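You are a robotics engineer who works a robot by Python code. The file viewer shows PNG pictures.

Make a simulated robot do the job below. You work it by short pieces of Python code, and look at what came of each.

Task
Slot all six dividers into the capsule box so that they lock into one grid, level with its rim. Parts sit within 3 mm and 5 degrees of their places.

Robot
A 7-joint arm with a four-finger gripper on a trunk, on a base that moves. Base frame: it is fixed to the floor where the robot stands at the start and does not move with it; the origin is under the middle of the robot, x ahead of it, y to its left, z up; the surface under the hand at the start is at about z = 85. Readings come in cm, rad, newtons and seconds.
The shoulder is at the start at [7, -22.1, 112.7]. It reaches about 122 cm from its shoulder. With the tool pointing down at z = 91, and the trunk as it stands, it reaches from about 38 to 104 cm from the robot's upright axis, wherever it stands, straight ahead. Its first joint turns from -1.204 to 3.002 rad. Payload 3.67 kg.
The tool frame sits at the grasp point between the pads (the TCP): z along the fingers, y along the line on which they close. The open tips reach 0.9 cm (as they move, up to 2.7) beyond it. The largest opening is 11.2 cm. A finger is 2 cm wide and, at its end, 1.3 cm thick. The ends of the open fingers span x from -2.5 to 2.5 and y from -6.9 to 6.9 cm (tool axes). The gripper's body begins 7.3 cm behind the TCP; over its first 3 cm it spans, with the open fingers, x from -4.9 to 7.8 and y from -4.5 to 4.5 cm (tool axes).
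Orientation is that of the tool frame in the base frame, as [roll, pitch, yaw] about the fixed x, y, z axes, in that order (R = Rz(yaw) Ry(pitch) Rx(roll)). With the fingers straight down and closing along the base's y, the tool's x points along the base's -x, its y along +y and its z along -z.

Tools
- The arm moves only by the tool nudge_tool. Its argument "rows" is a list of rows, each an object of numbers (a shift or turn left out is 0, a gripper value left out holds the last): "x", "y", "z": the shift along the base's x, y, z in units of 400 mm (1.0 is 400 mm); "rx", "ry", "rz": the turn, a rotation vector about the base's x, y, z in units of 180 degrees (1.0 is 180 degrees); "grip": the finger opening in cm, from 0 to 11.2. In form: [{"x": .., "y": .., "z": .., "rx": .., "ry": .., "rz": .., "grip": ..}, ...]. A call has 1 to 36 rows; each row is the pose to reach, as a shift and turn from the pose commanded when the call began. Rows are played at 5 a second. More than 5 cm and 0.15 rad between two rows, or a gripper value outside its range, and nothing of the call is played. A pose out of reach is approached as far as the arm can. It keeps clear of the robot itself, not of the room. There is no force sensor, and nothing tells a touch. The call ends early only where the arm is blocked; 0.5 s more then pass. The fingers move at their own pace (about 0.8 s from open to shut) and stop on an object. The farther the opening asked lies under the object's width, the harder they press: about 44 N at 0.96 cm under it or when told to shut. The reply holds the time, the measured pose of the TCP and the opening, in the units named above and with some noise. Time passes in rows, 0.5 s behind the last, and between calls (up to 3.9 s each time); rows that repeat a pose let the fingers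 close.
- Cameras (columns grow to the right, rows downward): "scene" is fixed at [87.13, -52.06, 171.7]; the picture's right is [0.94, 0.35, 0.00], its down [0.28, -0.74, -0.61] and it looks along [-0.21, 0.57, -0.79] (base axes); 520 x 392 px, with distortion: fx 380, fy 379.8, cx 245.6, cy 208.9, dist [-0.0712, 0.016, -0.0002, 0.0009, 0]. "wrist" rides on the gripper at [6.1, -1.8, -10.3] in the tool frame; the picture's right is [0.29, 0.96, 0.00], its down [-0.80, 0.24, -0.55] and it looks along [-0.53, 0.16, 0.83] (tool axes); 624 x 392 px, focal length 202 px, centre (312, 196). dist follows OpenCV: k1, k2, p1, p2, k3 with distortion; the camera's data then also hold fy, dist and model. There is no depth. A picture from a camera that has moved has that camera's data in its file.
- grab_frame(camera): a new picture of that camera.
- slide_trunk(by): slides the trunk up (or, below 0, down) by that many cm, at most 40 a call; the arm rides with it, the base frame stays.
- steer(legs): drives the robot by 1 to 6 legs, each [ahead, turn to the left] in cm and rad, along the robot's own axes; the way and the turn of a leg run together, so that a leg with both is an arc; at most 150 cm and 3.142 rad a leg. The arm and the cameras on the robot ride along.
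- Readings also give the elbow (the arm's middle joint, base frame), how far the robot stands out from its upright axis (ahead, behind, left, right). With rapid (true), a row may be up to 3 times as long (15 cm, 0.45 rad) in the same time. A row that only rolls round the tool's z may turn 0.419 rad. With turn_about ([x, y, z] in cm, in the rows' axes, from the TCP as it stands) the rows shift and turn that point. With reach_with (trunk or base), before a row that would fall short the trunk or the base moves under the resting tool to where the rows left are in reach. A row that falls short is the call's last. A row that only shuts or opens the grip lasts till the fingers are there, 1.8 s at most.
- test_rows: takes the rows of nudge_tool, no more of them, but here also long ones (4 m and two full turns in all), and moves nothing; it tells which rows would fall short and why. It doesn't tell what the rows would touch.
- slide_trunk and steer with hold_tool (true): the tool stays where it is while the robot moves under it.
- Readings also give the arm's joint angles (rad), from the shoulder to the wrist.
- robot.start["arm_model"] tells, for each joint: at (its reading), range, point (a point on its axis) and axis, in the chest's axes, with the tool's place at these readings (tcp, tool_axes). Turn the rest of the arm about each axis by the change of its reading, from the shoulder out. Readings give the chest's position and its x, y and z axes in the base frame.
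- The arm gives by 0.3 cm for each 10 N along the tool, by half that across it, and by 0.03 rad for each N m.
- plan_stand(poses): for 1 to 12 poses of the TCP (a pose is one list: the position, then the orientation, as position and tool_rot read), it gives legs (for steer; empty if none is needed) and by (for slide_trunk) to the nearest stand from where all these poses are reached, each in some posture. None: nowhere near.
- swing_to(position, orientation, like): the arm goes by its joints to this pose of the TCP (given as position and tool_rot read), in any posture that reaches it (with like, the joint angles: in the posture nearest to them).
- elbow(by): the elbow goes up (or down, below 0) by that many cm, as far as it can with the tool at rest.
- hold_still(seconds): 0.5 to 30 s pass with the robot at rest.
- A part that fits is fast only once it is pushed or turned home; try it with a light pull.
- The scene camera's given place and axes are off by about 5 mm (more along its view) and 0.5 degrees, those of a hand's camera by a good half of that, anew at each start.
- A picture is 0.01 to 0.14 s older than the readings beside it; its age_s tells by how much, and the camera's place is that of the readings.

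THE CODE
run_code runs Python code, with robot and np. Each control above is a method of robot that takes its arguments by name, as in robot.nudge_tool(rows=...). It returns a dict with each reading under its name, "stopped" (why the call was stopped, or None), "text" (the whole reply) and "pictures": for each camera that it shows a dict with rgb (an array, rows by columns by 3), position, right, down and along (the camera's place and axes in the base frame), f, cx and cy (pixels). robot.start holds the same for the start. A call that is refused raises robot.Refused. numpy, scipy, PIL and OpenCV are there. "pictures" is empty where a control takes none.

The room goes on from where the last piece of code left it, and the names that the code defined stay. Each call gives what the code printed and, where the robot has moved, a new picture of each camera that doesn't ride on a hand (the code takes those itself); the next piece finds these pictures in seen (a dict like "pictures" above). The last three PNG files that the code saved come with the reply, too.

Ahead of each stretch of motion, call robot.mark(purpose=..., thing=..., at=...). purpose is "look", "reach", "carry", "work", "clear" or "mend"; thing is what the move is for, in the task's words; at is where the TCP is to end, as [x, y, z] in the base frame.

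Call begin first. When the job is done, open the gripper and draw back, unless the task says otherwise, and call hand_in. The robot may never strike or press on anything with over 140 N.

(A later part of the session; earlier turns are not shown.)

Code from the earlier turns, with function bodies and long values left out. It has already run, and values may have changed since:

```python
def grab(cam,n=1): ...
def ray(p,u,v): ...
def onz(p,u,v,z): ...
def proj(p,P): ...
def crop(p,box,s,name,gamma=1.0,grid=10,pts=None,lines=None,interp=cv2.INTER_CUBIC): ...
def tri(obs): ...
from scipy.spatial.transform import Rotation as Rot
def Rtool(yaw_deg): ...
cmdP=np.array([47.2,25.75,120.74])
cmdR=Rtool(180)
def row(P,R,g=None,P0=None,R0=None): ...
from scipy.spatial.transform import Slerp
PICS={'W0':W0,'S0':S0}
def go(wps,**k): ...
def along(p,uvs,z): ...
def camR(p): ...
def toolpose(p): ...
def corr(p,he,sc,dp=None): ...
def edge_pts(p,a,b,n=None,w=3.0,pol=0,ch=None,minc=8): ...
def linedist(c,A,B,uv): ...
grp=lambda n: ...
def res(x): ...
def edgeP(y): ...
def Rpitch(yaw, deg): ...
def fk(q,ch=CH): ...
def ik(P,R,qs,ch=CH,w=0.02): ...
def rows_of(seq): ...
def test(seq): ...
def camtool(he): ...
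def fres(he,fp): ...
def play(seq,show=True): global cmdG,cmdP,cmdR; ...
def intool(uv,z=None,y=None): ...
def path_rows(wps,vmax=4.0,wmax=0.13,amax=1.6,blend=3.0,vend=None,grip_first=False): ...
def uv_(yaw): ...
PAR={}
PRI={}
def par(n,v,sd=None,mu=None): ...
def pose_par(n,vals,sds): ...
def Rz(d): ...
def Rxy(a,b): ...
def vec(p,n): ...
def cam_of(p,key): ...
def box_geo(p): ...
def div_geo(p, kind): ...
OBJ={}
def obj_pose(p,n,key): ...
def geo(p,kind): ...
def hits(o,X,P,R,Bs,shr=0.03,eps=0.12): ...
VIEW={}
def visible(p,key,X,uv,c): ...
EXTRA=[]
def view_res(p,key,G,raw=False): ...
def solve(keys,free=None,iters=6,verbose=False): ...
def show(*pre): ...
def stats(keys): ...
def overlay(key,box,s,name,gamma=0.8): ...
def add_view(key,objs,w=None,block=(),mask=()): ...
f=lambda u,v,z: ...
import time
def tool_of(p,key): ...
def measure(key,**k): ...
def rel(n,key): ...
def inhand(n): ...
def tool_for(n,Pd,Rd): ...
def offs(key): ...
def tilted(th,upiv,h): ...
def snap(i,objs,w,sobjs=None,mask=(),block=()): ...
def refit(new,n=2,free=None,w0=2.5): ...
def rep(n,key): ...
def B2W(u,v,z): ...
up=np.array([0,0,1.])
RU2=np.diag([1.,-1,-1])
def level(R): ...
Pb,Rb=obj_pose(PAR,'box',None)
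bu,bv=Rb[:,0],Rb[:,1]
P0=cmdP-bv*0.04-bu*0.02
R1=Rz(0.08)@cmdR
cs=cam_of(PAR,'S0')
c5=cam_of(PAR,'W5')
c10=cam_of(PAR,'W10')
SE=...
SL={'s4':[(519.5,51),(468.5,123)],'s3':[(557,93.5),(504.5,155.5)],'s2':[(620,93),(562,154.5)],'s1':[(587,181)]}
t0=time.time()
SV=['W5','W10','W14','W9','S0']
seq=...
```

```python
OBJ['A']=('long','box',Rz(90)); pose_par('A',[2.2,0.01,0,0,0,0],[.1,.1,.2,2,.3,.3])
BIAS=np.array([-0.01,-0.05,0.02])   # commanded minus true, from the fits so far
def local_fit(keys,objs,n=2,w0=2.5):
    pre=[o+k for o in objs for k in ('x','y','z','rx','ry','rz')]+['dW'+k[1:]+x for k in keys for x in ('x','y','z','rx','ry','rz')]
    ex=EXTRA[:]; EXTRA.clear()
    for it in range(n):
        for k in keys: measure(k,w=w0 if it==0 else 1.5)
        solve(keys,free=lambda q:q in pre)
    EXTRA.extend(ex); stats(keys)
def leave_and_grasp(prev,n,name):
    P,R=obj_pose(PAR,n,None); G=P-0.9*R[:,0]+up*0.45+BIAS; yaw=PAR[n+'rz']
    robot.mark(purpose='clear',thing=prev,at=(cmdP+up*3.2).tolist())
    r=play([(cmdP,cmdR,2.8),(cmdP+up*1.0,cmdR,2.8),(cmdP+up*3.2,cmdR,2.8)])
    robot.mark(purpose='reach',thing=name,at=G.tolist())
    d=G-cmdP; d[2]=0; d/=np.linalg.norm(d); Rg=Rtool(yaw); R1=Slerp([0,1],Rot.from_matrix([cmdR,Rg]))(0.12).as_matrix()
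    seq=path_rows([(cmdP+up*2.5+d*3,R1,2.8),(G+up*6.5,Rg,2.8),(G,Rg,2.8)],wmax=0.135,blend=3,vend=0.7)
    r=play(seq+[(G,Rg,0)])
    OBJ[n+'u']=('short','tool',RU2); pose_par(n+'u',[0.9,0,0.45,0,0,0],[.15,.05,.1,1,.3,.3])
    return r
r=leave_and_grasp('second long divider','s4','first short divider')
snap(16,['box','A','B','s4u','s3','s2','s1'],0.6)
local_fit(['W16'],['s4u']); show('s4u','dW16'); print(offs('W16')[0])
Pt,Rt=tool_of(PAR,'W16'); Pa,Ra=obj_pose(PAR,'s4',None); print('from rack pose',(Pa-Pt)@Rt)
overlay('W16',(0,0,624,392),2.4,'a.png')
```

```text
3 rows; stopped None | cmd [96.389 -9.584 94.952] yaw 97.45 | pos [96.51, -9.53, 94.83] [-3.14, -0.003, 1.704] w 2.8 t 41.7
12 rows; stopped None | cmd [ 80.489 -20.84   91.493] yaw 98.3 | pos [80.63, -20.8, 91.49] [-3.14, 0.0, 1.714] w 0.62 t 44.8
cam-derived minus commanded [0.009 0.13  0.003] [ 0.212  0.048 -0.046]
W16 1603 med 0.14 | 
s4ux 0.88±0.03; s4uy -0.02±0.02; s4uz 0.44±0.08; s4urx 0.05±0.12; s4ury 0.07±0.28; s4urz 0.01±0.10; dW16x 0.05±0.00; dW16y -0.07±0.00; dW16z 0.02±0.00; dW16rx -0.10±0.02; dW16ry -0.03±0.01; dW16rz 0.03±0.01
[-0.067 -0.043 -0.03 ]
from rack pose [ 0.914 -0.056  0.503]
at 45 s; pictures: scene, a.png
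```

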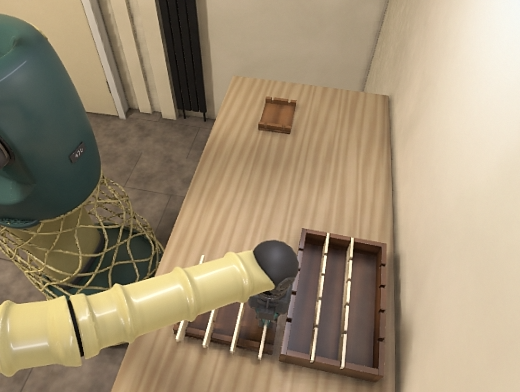

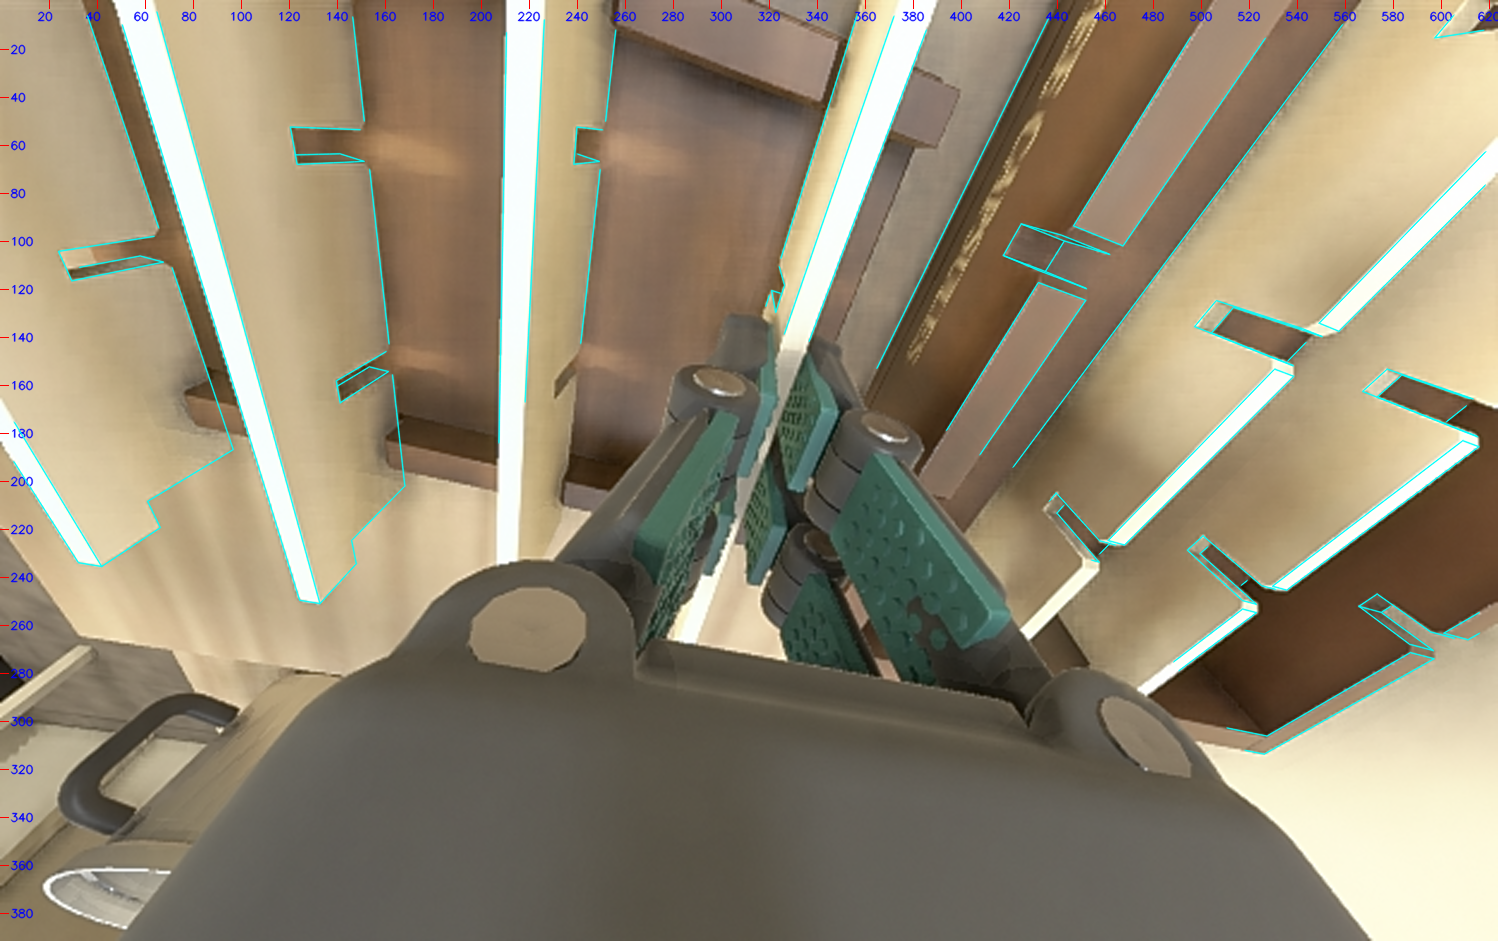

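```python
def carry(n,k,name,xin):
    v=PAR['nv%d'%k]+0.02; R=Rtool(PAR['boxrz']); P=B2W(-xin,v,5.42+0.47)+BIAS
    top=P.copy(); top[2]=99.3; lift=cmdP.copy(); lift[2]=99.8
    seq=path_rows([(lift,cmdR,0),(top,R,0),(P,R,0)],wmax=0.135,blend=2.2,amax=1.3,vend=0.8)
    print(test(seq))
    robot.mark(purpose='carry',thing=name,at=(P-up*5.42).tolist())
    return play(seq)
PRI['s4ux']=(0.91,0.04)
r=carry('s4',4,'first short divider',0.9)
snap(17,['box','A','B','s4u'],0.6)
local_fit(['W16','W17'],['s4u','A','B']); show('s4u','dW17','Ax','Ay','Az','Ar','Bx','By','Bz','Br'); print(offs('W17')[0]); rep('s4u','W17'); print(PAR['nv4'])
overlay('W17',(0,0,624,392),2.4,'a.png'); crop(PICS['S17'],(265,150,420,330),6,'b.png',0.8)
```

```text
every row is in reach
18 rows; stopped None | cmd [92.191 -1.153 97.139] yaw 7.28 | pos [92.37, -0.99, 97.22] [3.141, 0.0, 0.13] w 0.62 t 48.9
cam-derived minus commanded [-0.064  0.056 -0.014] [ 0.1   -0.097  0.261]
W16 1606 med 0.13 | W17 1224 med 0.10 | 
Bx -4.01±0.01; By 0.03±0.01; Bz -0.04±0.01; Brx 0.00±0.11; Bry 0.04±0.07; Brz -0.13±0.06; Ax 2.20±0.00; Ay 0.01±0.01; Az -0.03±0.01; Arx -0.04±0.11; Ary 0.03±0.06; Arz 0.17±0.02; s4ux 0.89±0.02; s4uy -0.01±0.01; s4uz 0.47±0.06; s4urx 0.06±0.09; s4ury 0.07±0.25; s4urz -0.01±0.08; dW17x 0.03±0.01; dW17y 0.02±0.01; dW17z 0.01±0.01; dW17rx -0.07±0.02; dW17ry -0.05±0.04; dW17rz -0.02±0.02
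[ 0.022 -0.067  0.007]
s4u W17 in box: centre top [-0.034  9.943  5.434] | ends [-10.601   9.9     5.42 ] [10.533  9.985  5.448] | up [-0.001 -0.001  1.   ]
9.88539023203376
at 49 s; pictures: scene, a.png, b.png
```

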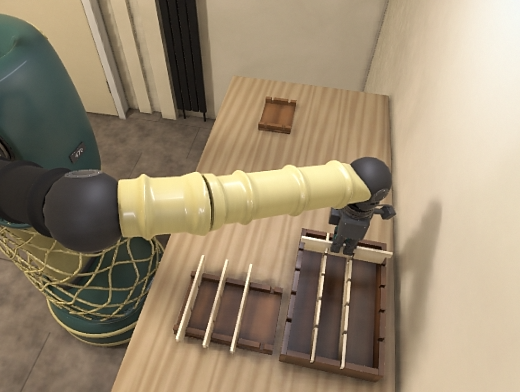

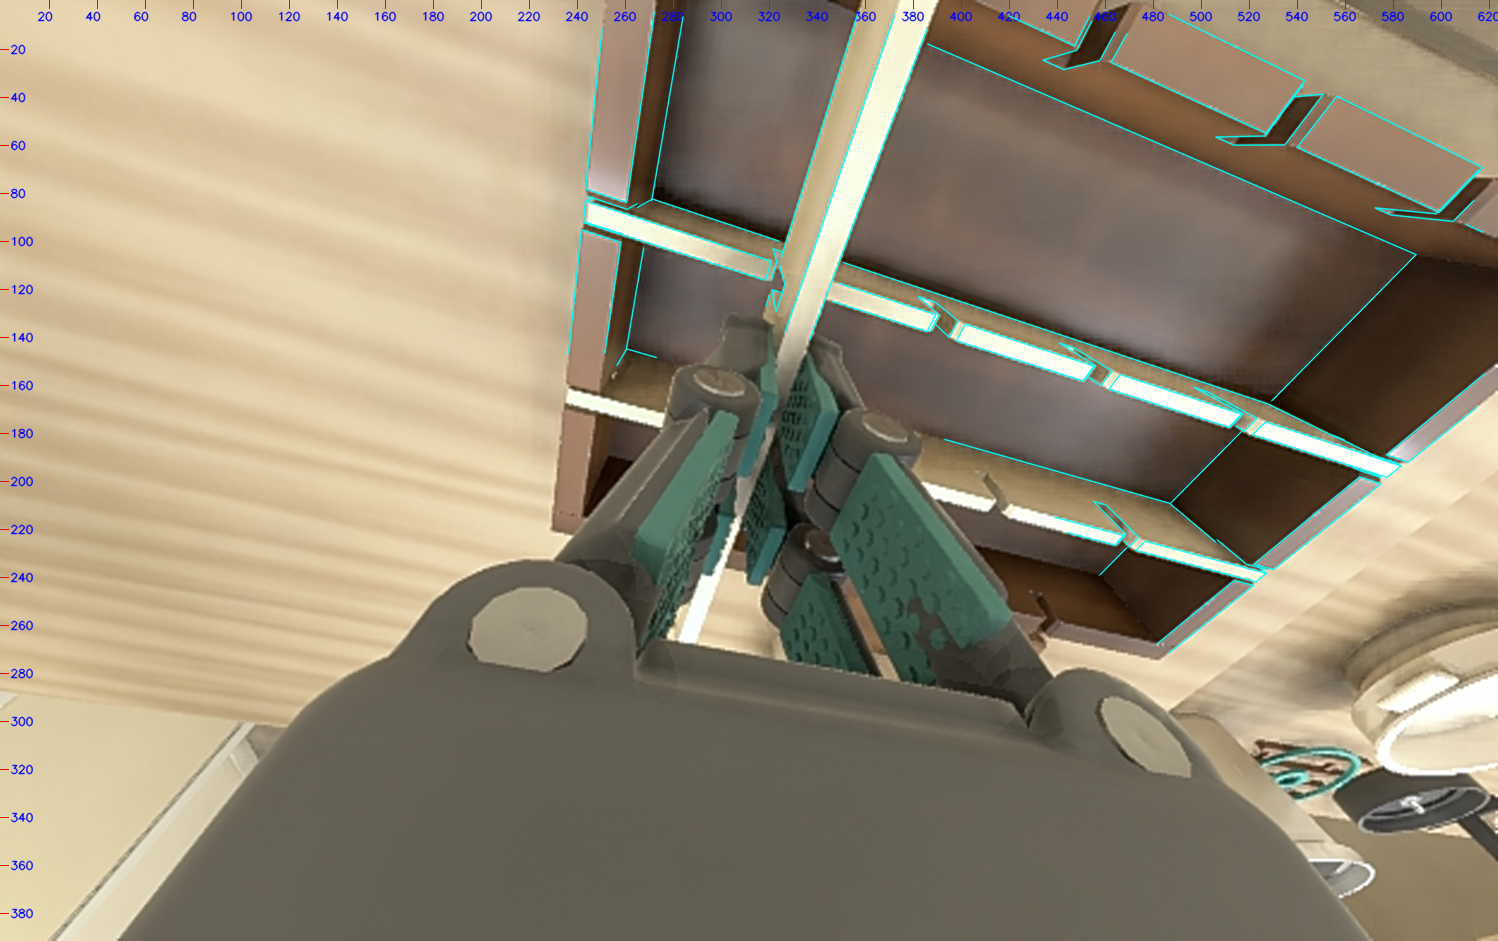

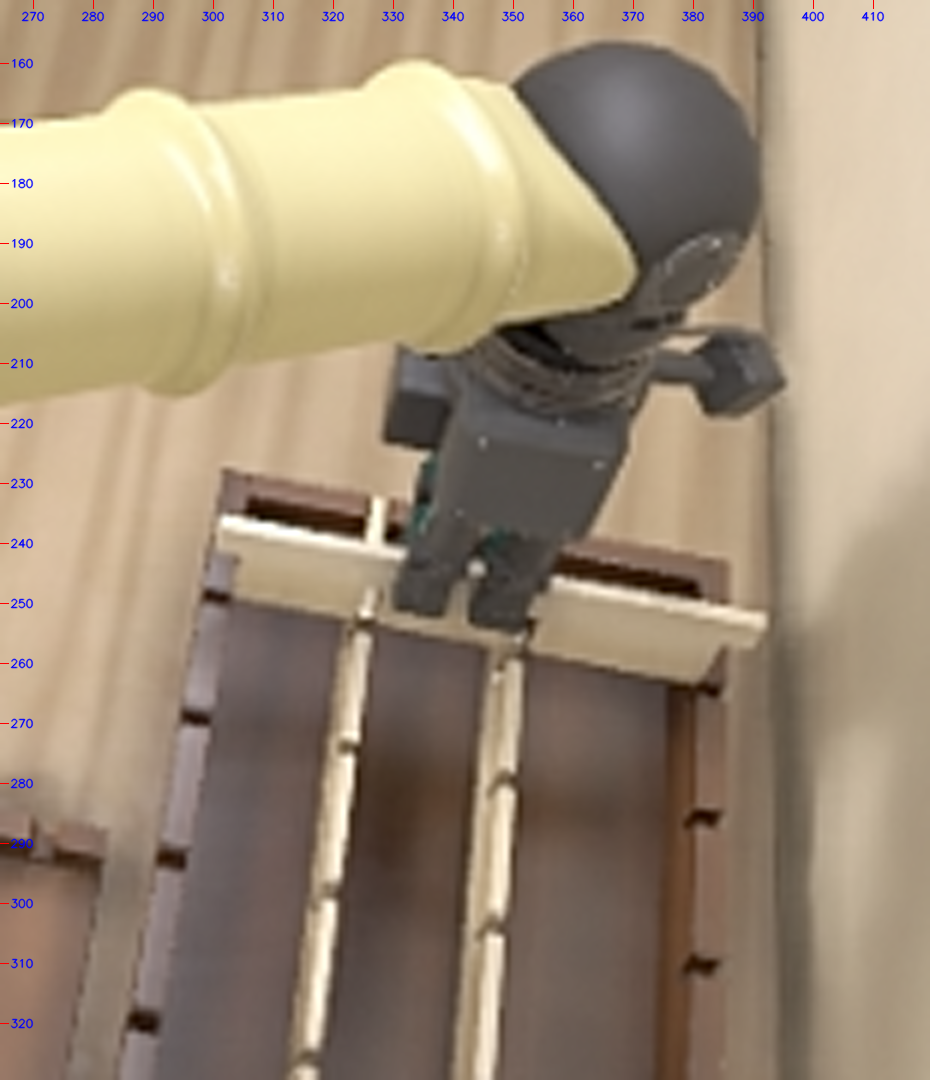

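```python
def insert(n,k,key,name,extra=0.04):
    Pb,Rb=obj_pose(PAR,'box',None); bu,bv=Rb[:,0],Rb[:,1]
    P,R=rel(n+'u',key); yawerr=np.degrees(np.arctan2(R[1,0],R[0,0])); D=P[2]+extra
    P0=cmdP-bu*P[0]+bv*(PAR['nv%d'%k]+0.01-P[1]); R1=Rz(-0.8*yawerr)@cmdR
    print('correction',-P[0],PAR['nv%d'%k]+0.01-P[1],-yawerr,D)
    assert abs(P[0])<0.3 and abs(PAR['nv%d'%k]-P[1])<0.3 and abs(yawerr)<1
    robot.mark(purpose='work',thing=name,at=(P0-up*D).tolist())
    return play([(P0-up*h,R1,0) for h in (0.22,0.7,1.5,2.35,3.05,3.75,4.5,D-0.3,D)])
r=insert('s4',4,'W17','first short divider')
snap(18,['box','A','B','s4u'],0.6)
local_fit(['W18'],[]); print(offs('W18')[0]); rep('s4u','W18')
overlay('W18',(0,0,624,392),2.4,'a.png'); crop(PICS['S18'],(265,150,420,330),6,'b.png',0.8)
```

```text
correction 0.034014672979451294 -0.04714602044762728 -0.23104068389752386 5.473994983532912
9 rows; stopped None | cmd [92.23  -1.196 91.665] yaw 7.1 | pos [92.31, -1.22, 91.67] [3.142, -0.002, 0.123] w 0.62 t 50.9
cam-derived minus commanded [0.093 0.13  0.038] [-0.012 -0.269  0.13 ]
W18 981 med 0.13 | 
[ 0.045 -0.017 -0.045]
s4u W18 in box: centre top [-0.028  9.845  0.014] | ends [-10.595   9.852  -0.028] [10.539  9.838  0.056] | up [-0.004 -0.001  1.   ]
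at 51 s; pictures: scene, a.png, b.png
```

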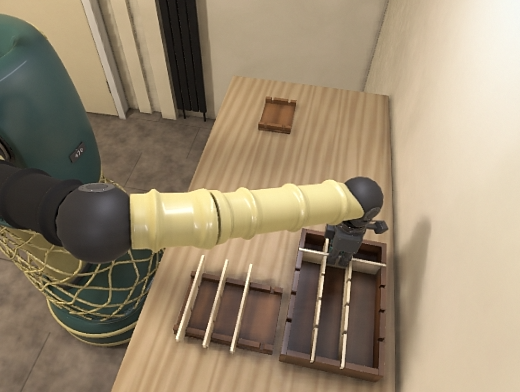

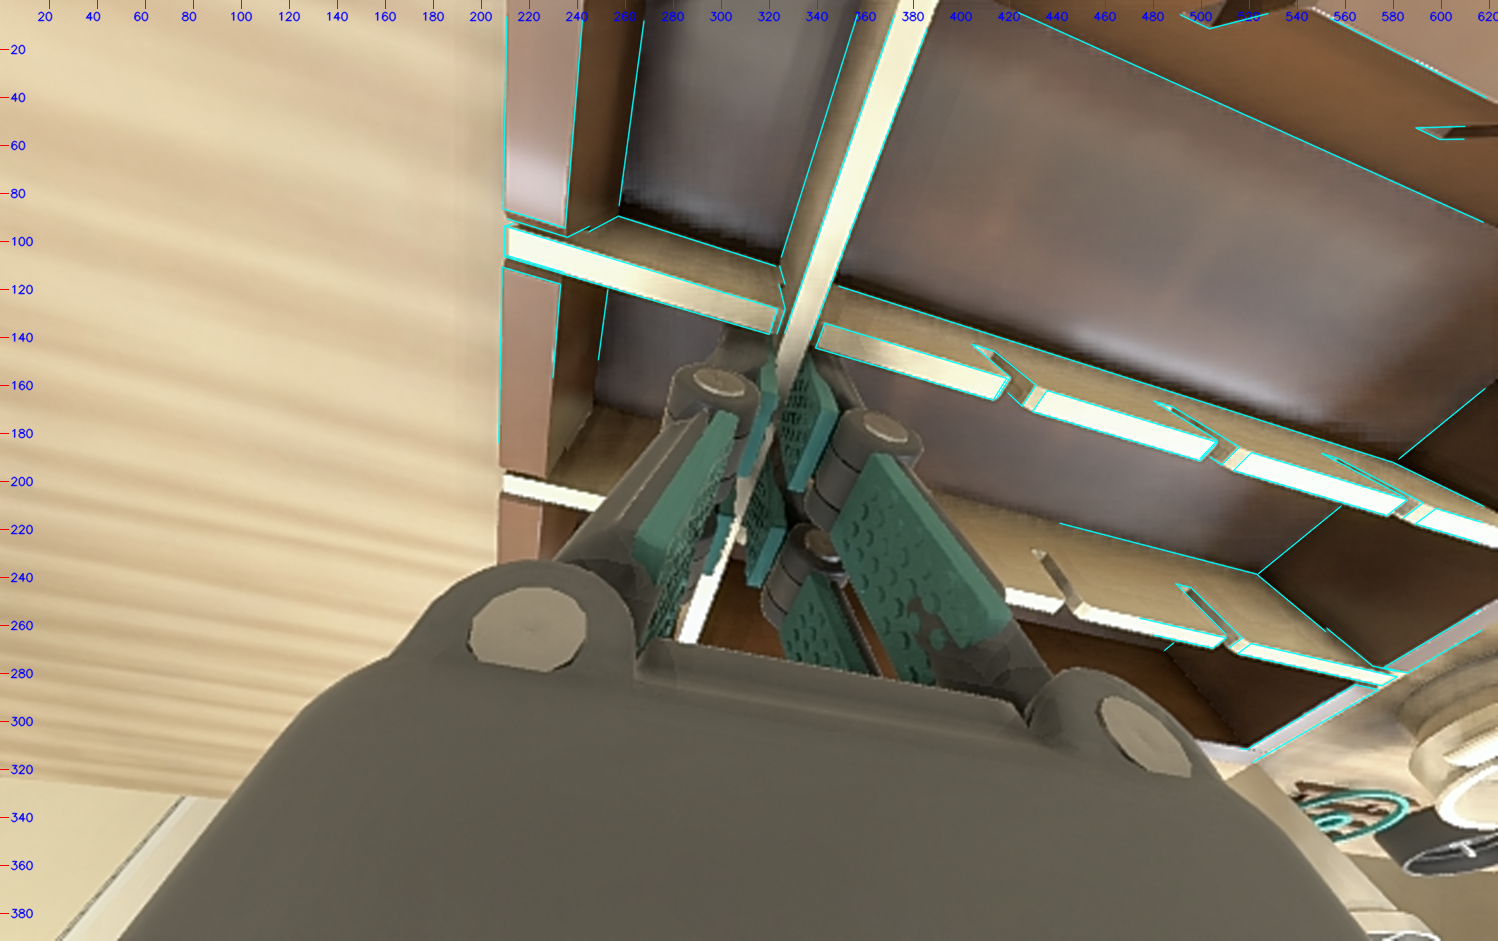

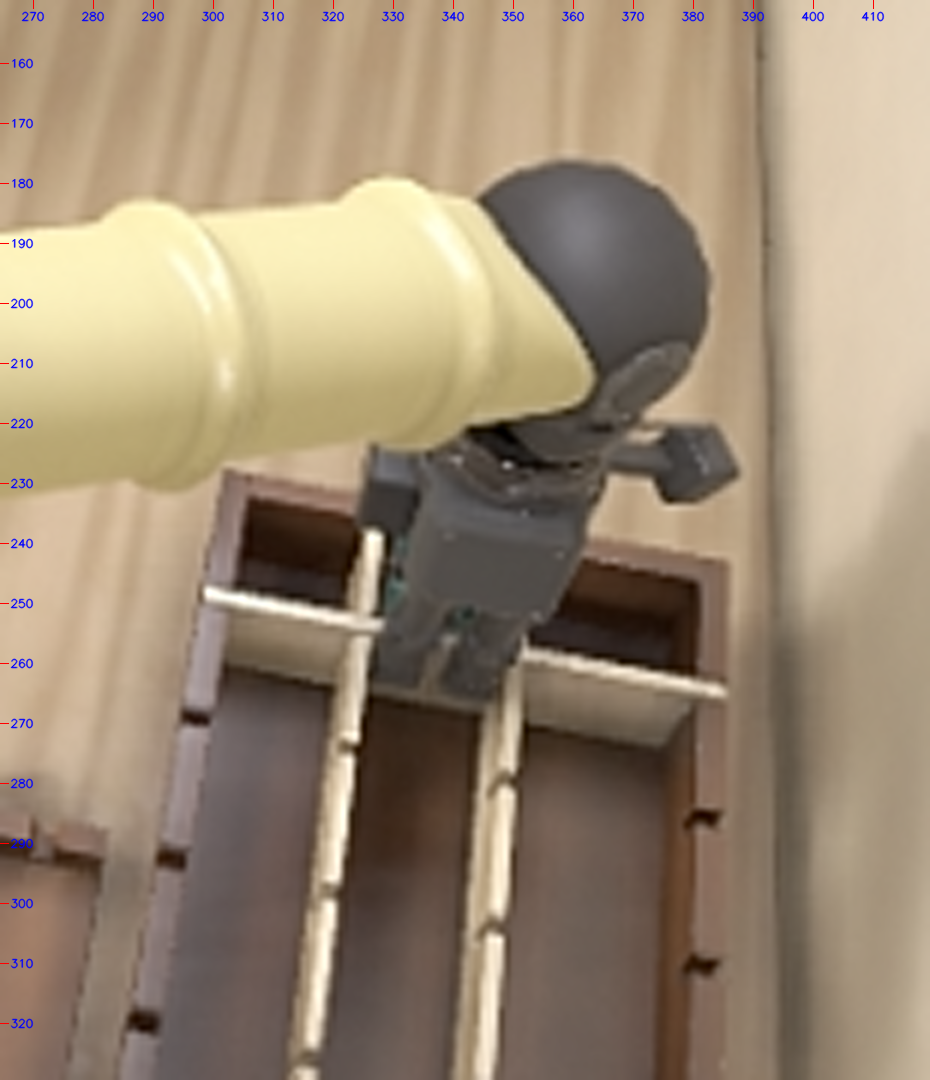

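```python
def placed(n,k):
    OBJ[n+'p']=('short','box',np.eye(3)); pose_par(n+'p',[0,PAR['nv%d'%k],0,0,0,0],[.1,.1,.2,2,.5,.3])
def check_grasp(i,n,objs):
    snap(i,objs,0.6); key='W%d'%i
    local_fit([key],[n+'u']); show(n+'u','d'+key); print(offs(key)[0])
    Pt,Rt=tool_of(PAR,key); Pa,Ra=obj_pose(PAR,n,None); x=(Pa-Pt)@Rt; print('from rack pose',x)
    PRI[n+'ux']=(x[0],0.05)
    overlay(key,(0,0,624,392),2.4,'a.png')
placed('s4',4)
r=leave_and_grasp('first short divider','s3','second short divider')
check_grasp(19,'s3',['box','A','B','s3u','s2','s1','s4p'])
```

```text
3 rows; stopped None | cmd [92.23  -1.196 94.865] yaw 7.1 | pos [92.32, -1.16, 95.0] [3.142, -0.002, 0.123] w 2.81 t 52.2
18 rows; stopped None | cmd [ 74.302 -19.929  91.495] yaw -81.75 | pos [74.38, -19.91, 91.34] [-3.14, -0.002, -1.423] w 0.6 t 56.4
cam-derived minus commanded [ 0.168 -0.115 -0.193] [-0.211 -0.161  0.325]
W19 1034 med 0.17 | 
s3ux 0.81±0.03; s3uy 0.03±0.02; s3uz 0.50±0.08; s3urx 0.65±0.13; s3ury 0.17±0.28; s3urz -0.07±0.11; dW19x -0.14±0.01; dW19y 0.05±0.00; dW19z 0.13±0.00; dW19rx 0.14±0.02; dW19ry 0.07±0.02; dW19rz 0.02±0.01
[-0.016  0.042  0.051]
from rack pose [ 0.808 -0.001  0.421]
at 56 s; pictures: scene, a.png
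```

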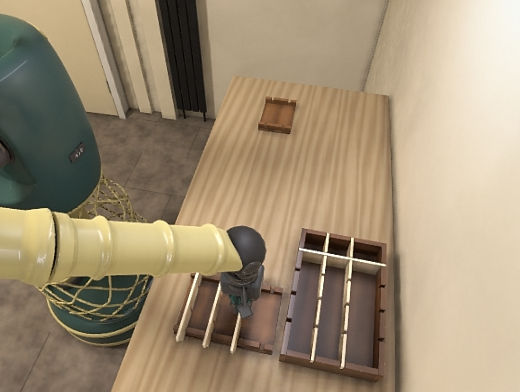

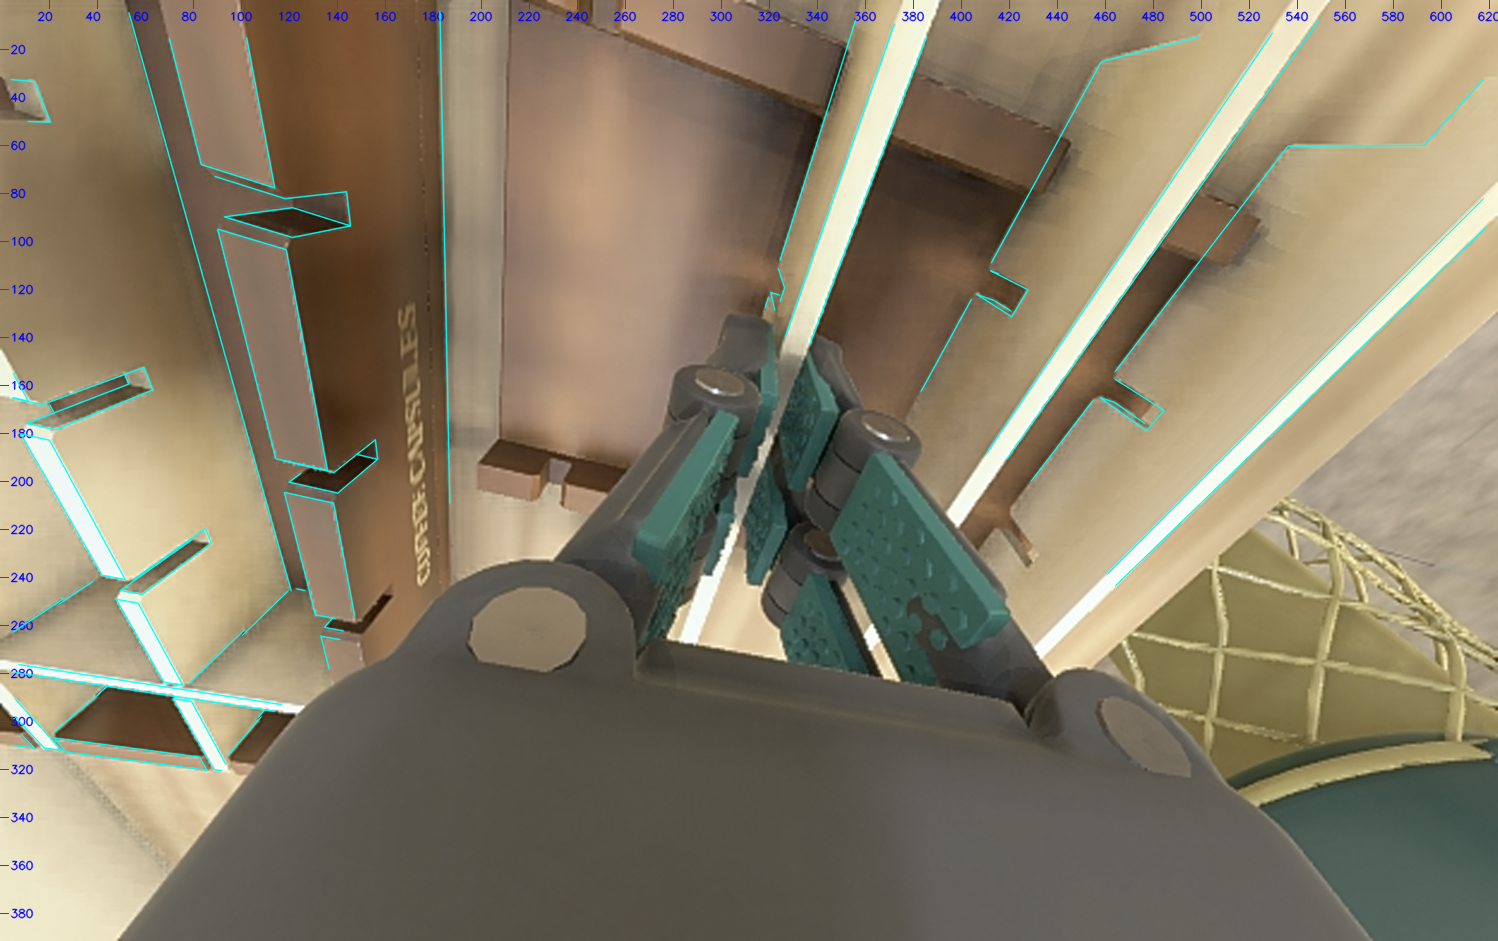

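```python
def check_hover(i,n,k,objs):
    snap(i,objs,0.6); key='W%d'%i
    local_fit([key],[n+'u']); show(n+'u','d'+key); print(offs(key)[0]); rep(n+'u',key); print('aim v',PAR['nv%d'%k])
    overlay(key,(0,0,624,392),2.4,'a.png'); crop(PICS['S%d'%i],(265,190,420,392),5,'b.png',0.8)
BIAS=np.array([0.02,-0.04,0.0])
r=carry('s3',3,'second short divider',0.81)
check_hover(20,'s3',3,['box','A','B','s3u','s4p'])
```

```text
every row is in reach
18 rows; stopped None | cmd [93.034 -6.795 97.119] yaw 7.28 | pos [93.24, -6.7, 97.07] [-3.139, 0.0, 0.125] w 0.6 t 60.5
cam-derived minus commanded [ 0.139  0.088 -0.051] [ 0.091 -0.179 -0.156]
W20 1463 med 0.15 | 
s3ux 0.82±0.03; s3uy 0.01±0.02; s3uz 0.47±0.07; s3urx 0.43±0.12; s3ury -0.05±0.27; s3urz -0.01±0.10; dW20x -0.11±0.01; dW20y 0.02±0.01; dW20z -0.02±0.00; dW20rx 0.05±0.02; dW20ry -0.01±0.03; dW20rz 0.09±0.01
[-0.032 -0.107  0.077]
s3u W20 in box: centre top [0.072 4.245 5.346] | ends [-10.495   4.259   5.3  ] [10.638  4.231  5.393] | up [-0.004 -0.01   1.   ]
aim v 4.175976049528713
at 60 s; pictures: scene, a.png, b.png
```

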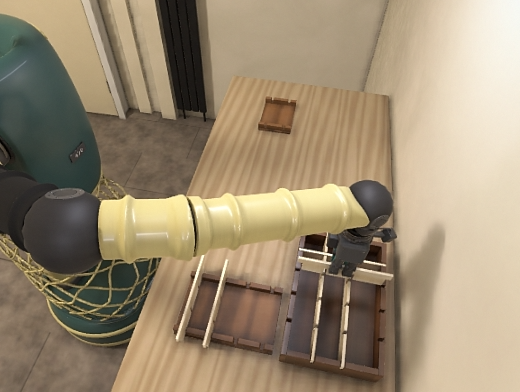

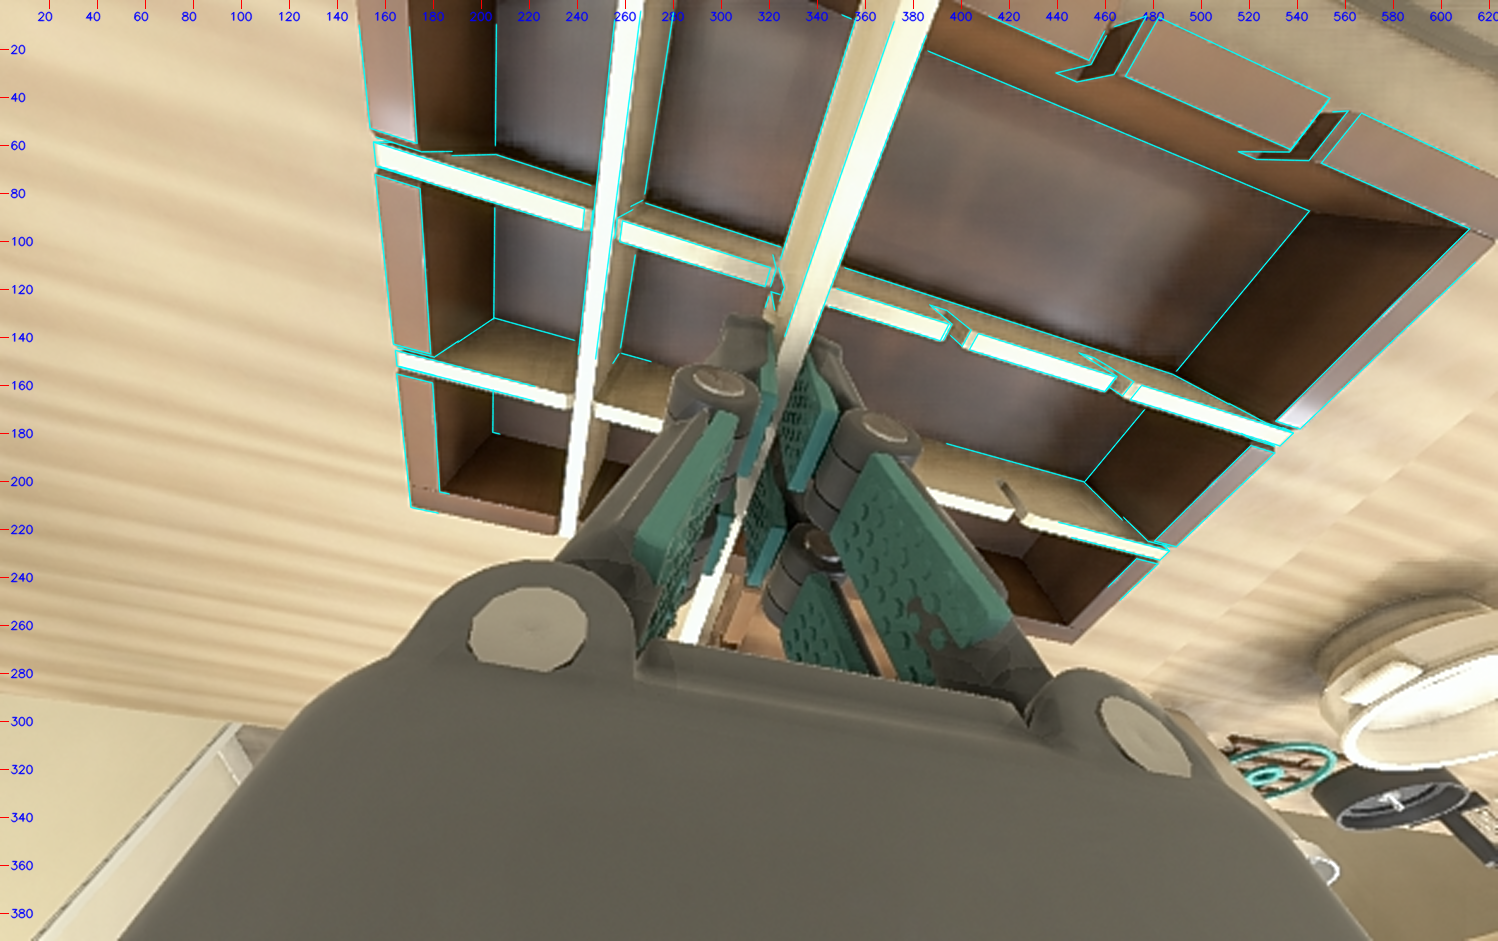

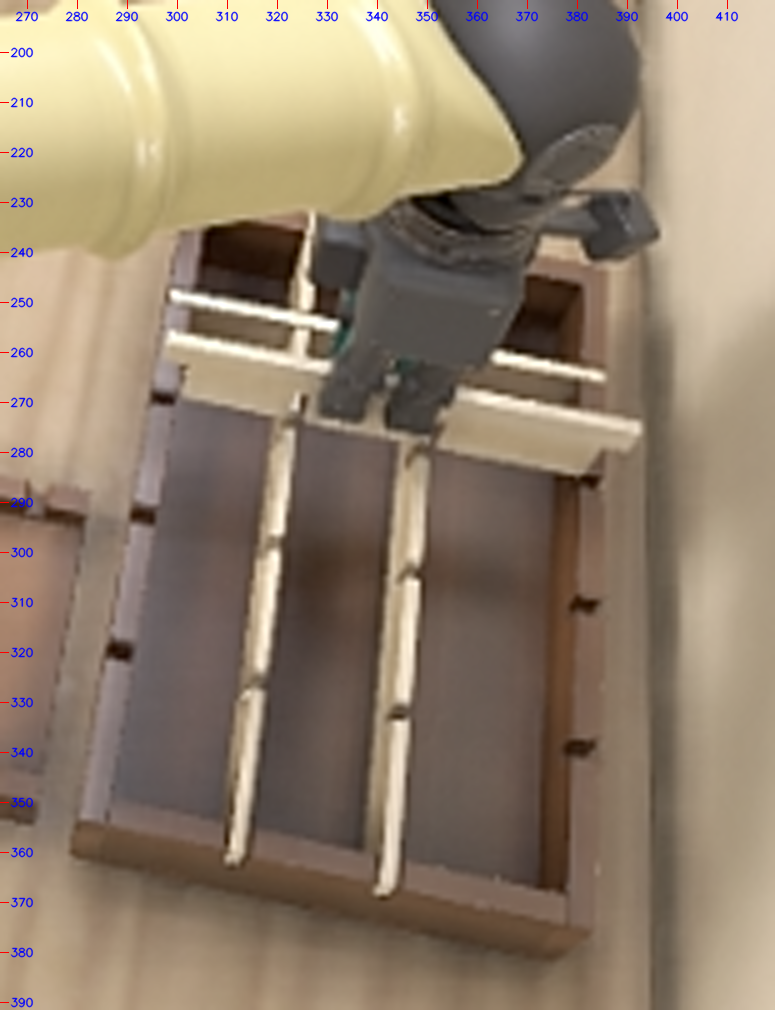

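```python
def check_seat(i,n,objs):
    snap(i,objs,0.6); key='W%d'%i
    local_fit([key],[]); print(offs(key)[0]); rep(n+'u',key)
    overlay(key,(0,0,624,392),2.4,'a.png'); crop(PICS['S%d'%i],(265,190,420,392),5,'b.png',0.8)
r=insert('s3',3,'W20','second short divider')
check_seat(21,'s3',['box','A','B','s3u','s4p'])
```

```text
correction -0.07155843311187988 -0.05929983657712601 0.07589782907561118 5.386464945258319
9 rows; stopped None | cmd [92.97  -6.863 91.733] yaw 7.34 | pos [93.03, -6.78, 91.66] [-3.139, -0.002, 0.127] w 0.6 t 62.5
cam-derived minus commanded [-0.009 -0.113 -0.115] [ 0.17  -0.141 -0.085]
W21 1459 med 0.16 | 
[-0.024 -0.041  0.086]
s3u W21 in box: centre top [-0.017  4.123 -0.05 ] | ends [-10.583   4.122  -0.083] [10.55   4.124 -0.017] | up [-0.003 -0.01   1.   ]
at 63 s; pictures: scene, a.png, b.png
```

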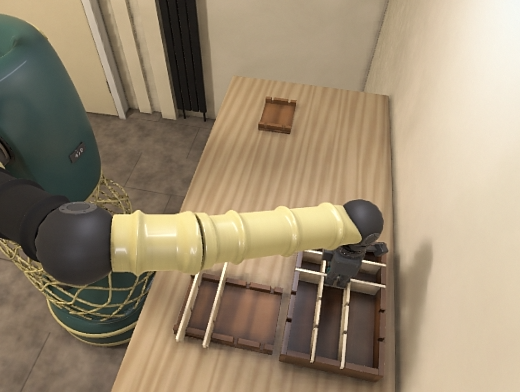

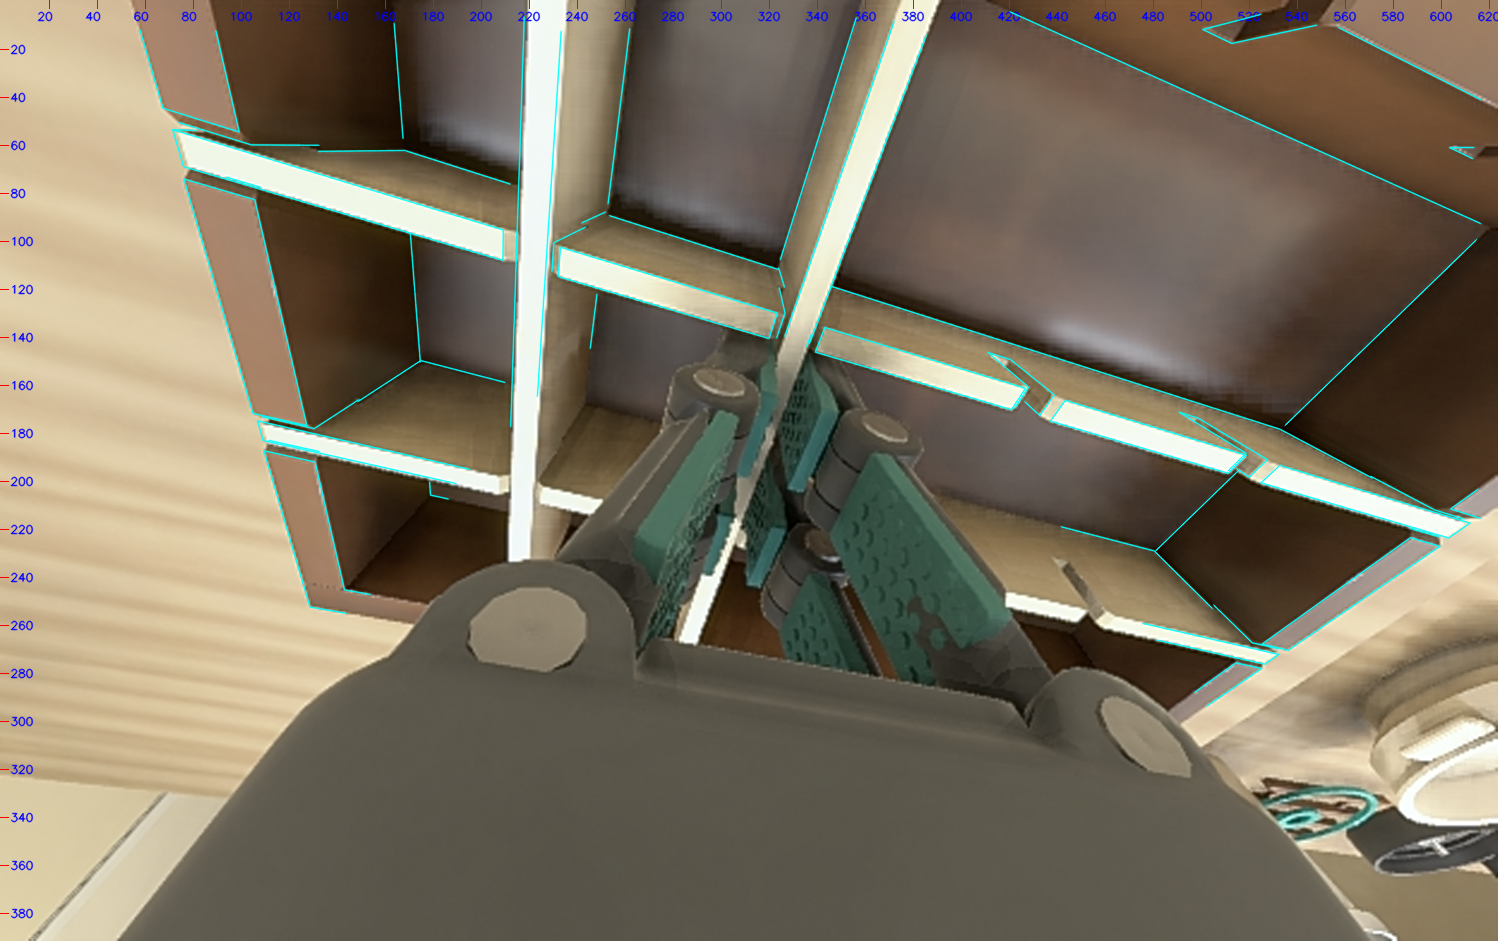

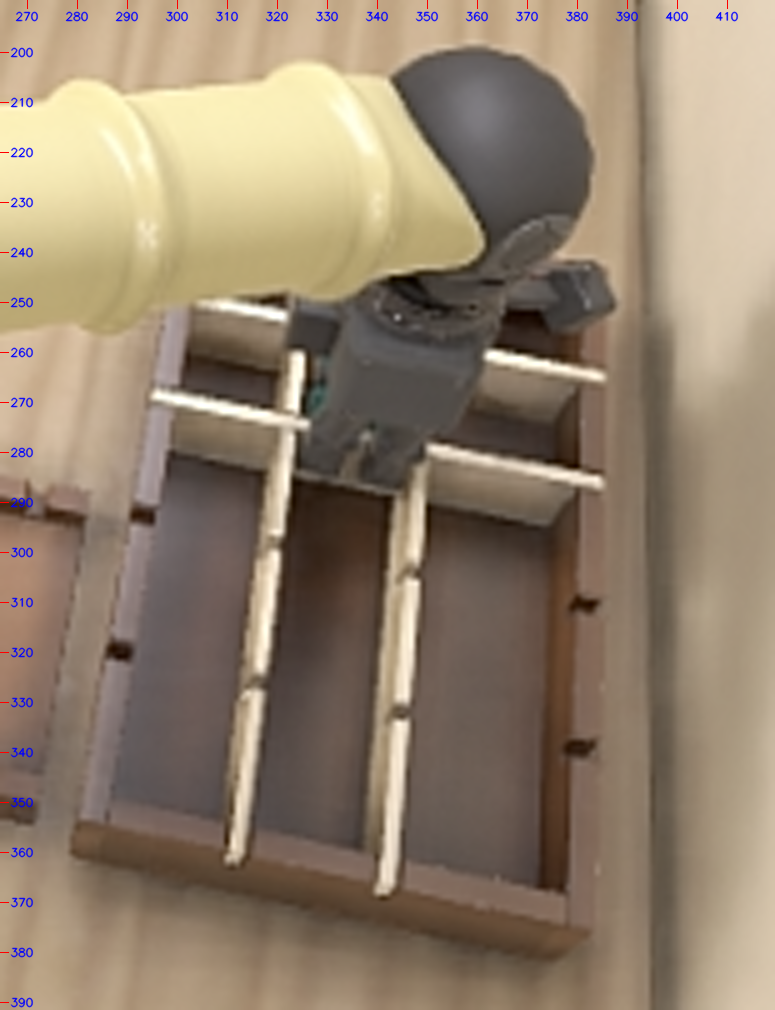

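```python
placed('s3',3)
BIAS=np.array([-0.02,-0.04,0.02])
r=leave_and_grasp('second short divider','s2','third short divider')
check_grasp(22,'s2',['box','A','B','s2u','s1'])
```

```text
3 rows; stopped None | cmd [92.97  -6.863 94.933] yaw 7.34 | pos [93.02, -6.83, 94.82] [-3.139, -0.002, 0.127] w 2.82 t 64.0
18 rows; stopped None | cmd [ 68.634 -22.562  91.505] yaw 98.18 | pos [68.68, -22.55, 91.52] [-3.138, -0.001, 1.712] w 0.63 t 68.1
cam-derived minus commanded [ 0.001  0.047 -0.061] [ 0.042  0.236 -0.019]
W22 758 med 0.16 | 
s2ux 0.98±0.03; s2uy -0.01±0.02; s2uz 0.45±0.08; s2urx -0.26±0.12; s2ury 0.01±0.28; s2urz 0.01±0.10; dW22x 0.06±0.01; dW22y -0.10±0.01; dW22z -0.03±0.01; dW22rx -0.04±0.04; dW22ry 0.05±0.02; dW22rz 0.08±0.02
[-0.064  0.055  0.093]
from rack pose [ 1.    -0.027  0.377]
at 68 s; pictures: scene, a.png
```

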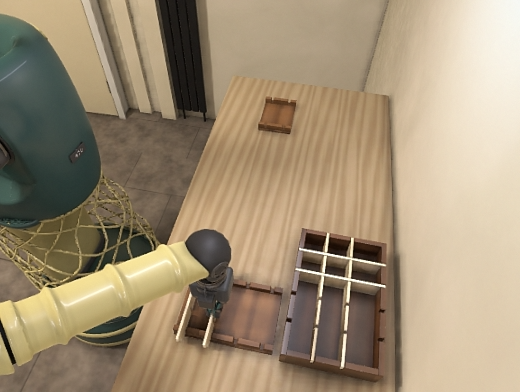

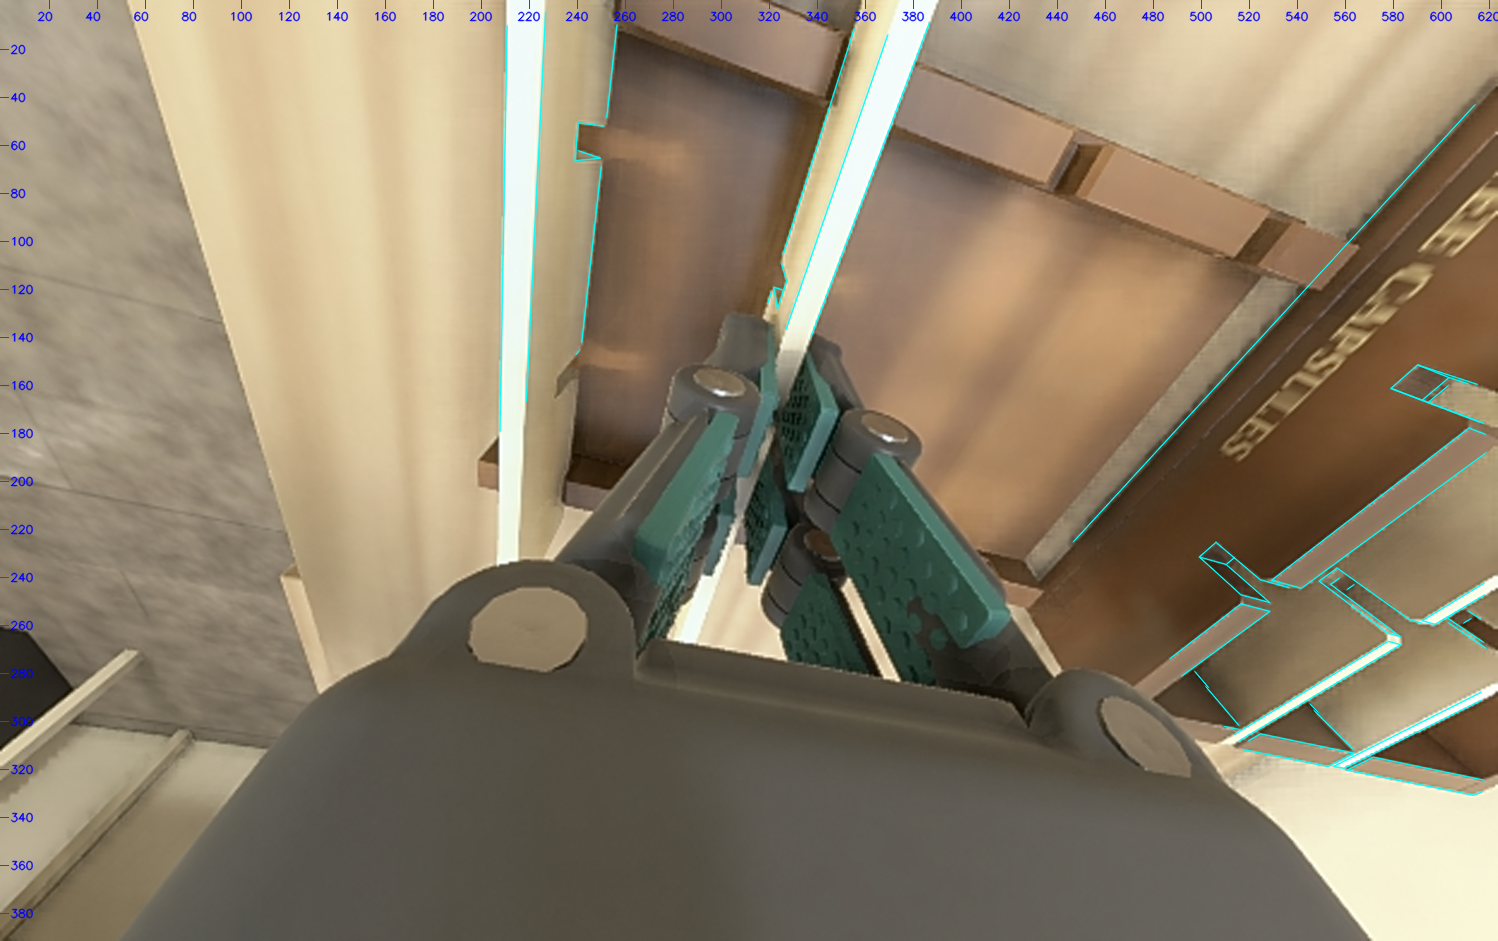

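```python
BIAS=np.array([-0.01,-0.08,0.05])
r=carry('s2',2,'third short divider',0.99)
check_hover(23,'s2',2,['box','A','B','s2u','s3p','s4p'])
```

```text
every row is in reach
18 rows; stopped None | cmd [ 93.612 -13.016  97.169] yaw 7.28 | pos [93.76, -13.02, 97.16] [-3.141, 0.0, 0.123] w 0.63 t 72.2
cam-derived minus commanded [ 0.033  0.028 -0.024] [-0.046 -0.068 -0.09 ]
W23 1673 med 0.18 | 
s2ux 0.99±0.03; s2uy -0.00±0.02; s2uz 0.46±0.07; s2urx -0.11±0.11; s2ury 0.02±0.27; s2urz 0.01±0.10; dW23x -0.02±0.01; dW23y -0.03±0.01; dW23z 0.01±0.00; dW23rx 0.08±0.02; dW23ry -0.00±0.03; dW23rz -0.03±0.01
[-0.013 -0.017  0.019]
s2u W23 in box: centre top [-0.005 -2.075  5.461] | ends [-10.571  -2.054   5.452] [10.562 -2.096  5.47 ] | up [-0.001  0.001  1.   ]
aim v -2.032445488341645
at 72 s; pictures: scene, a.png, b.png
```

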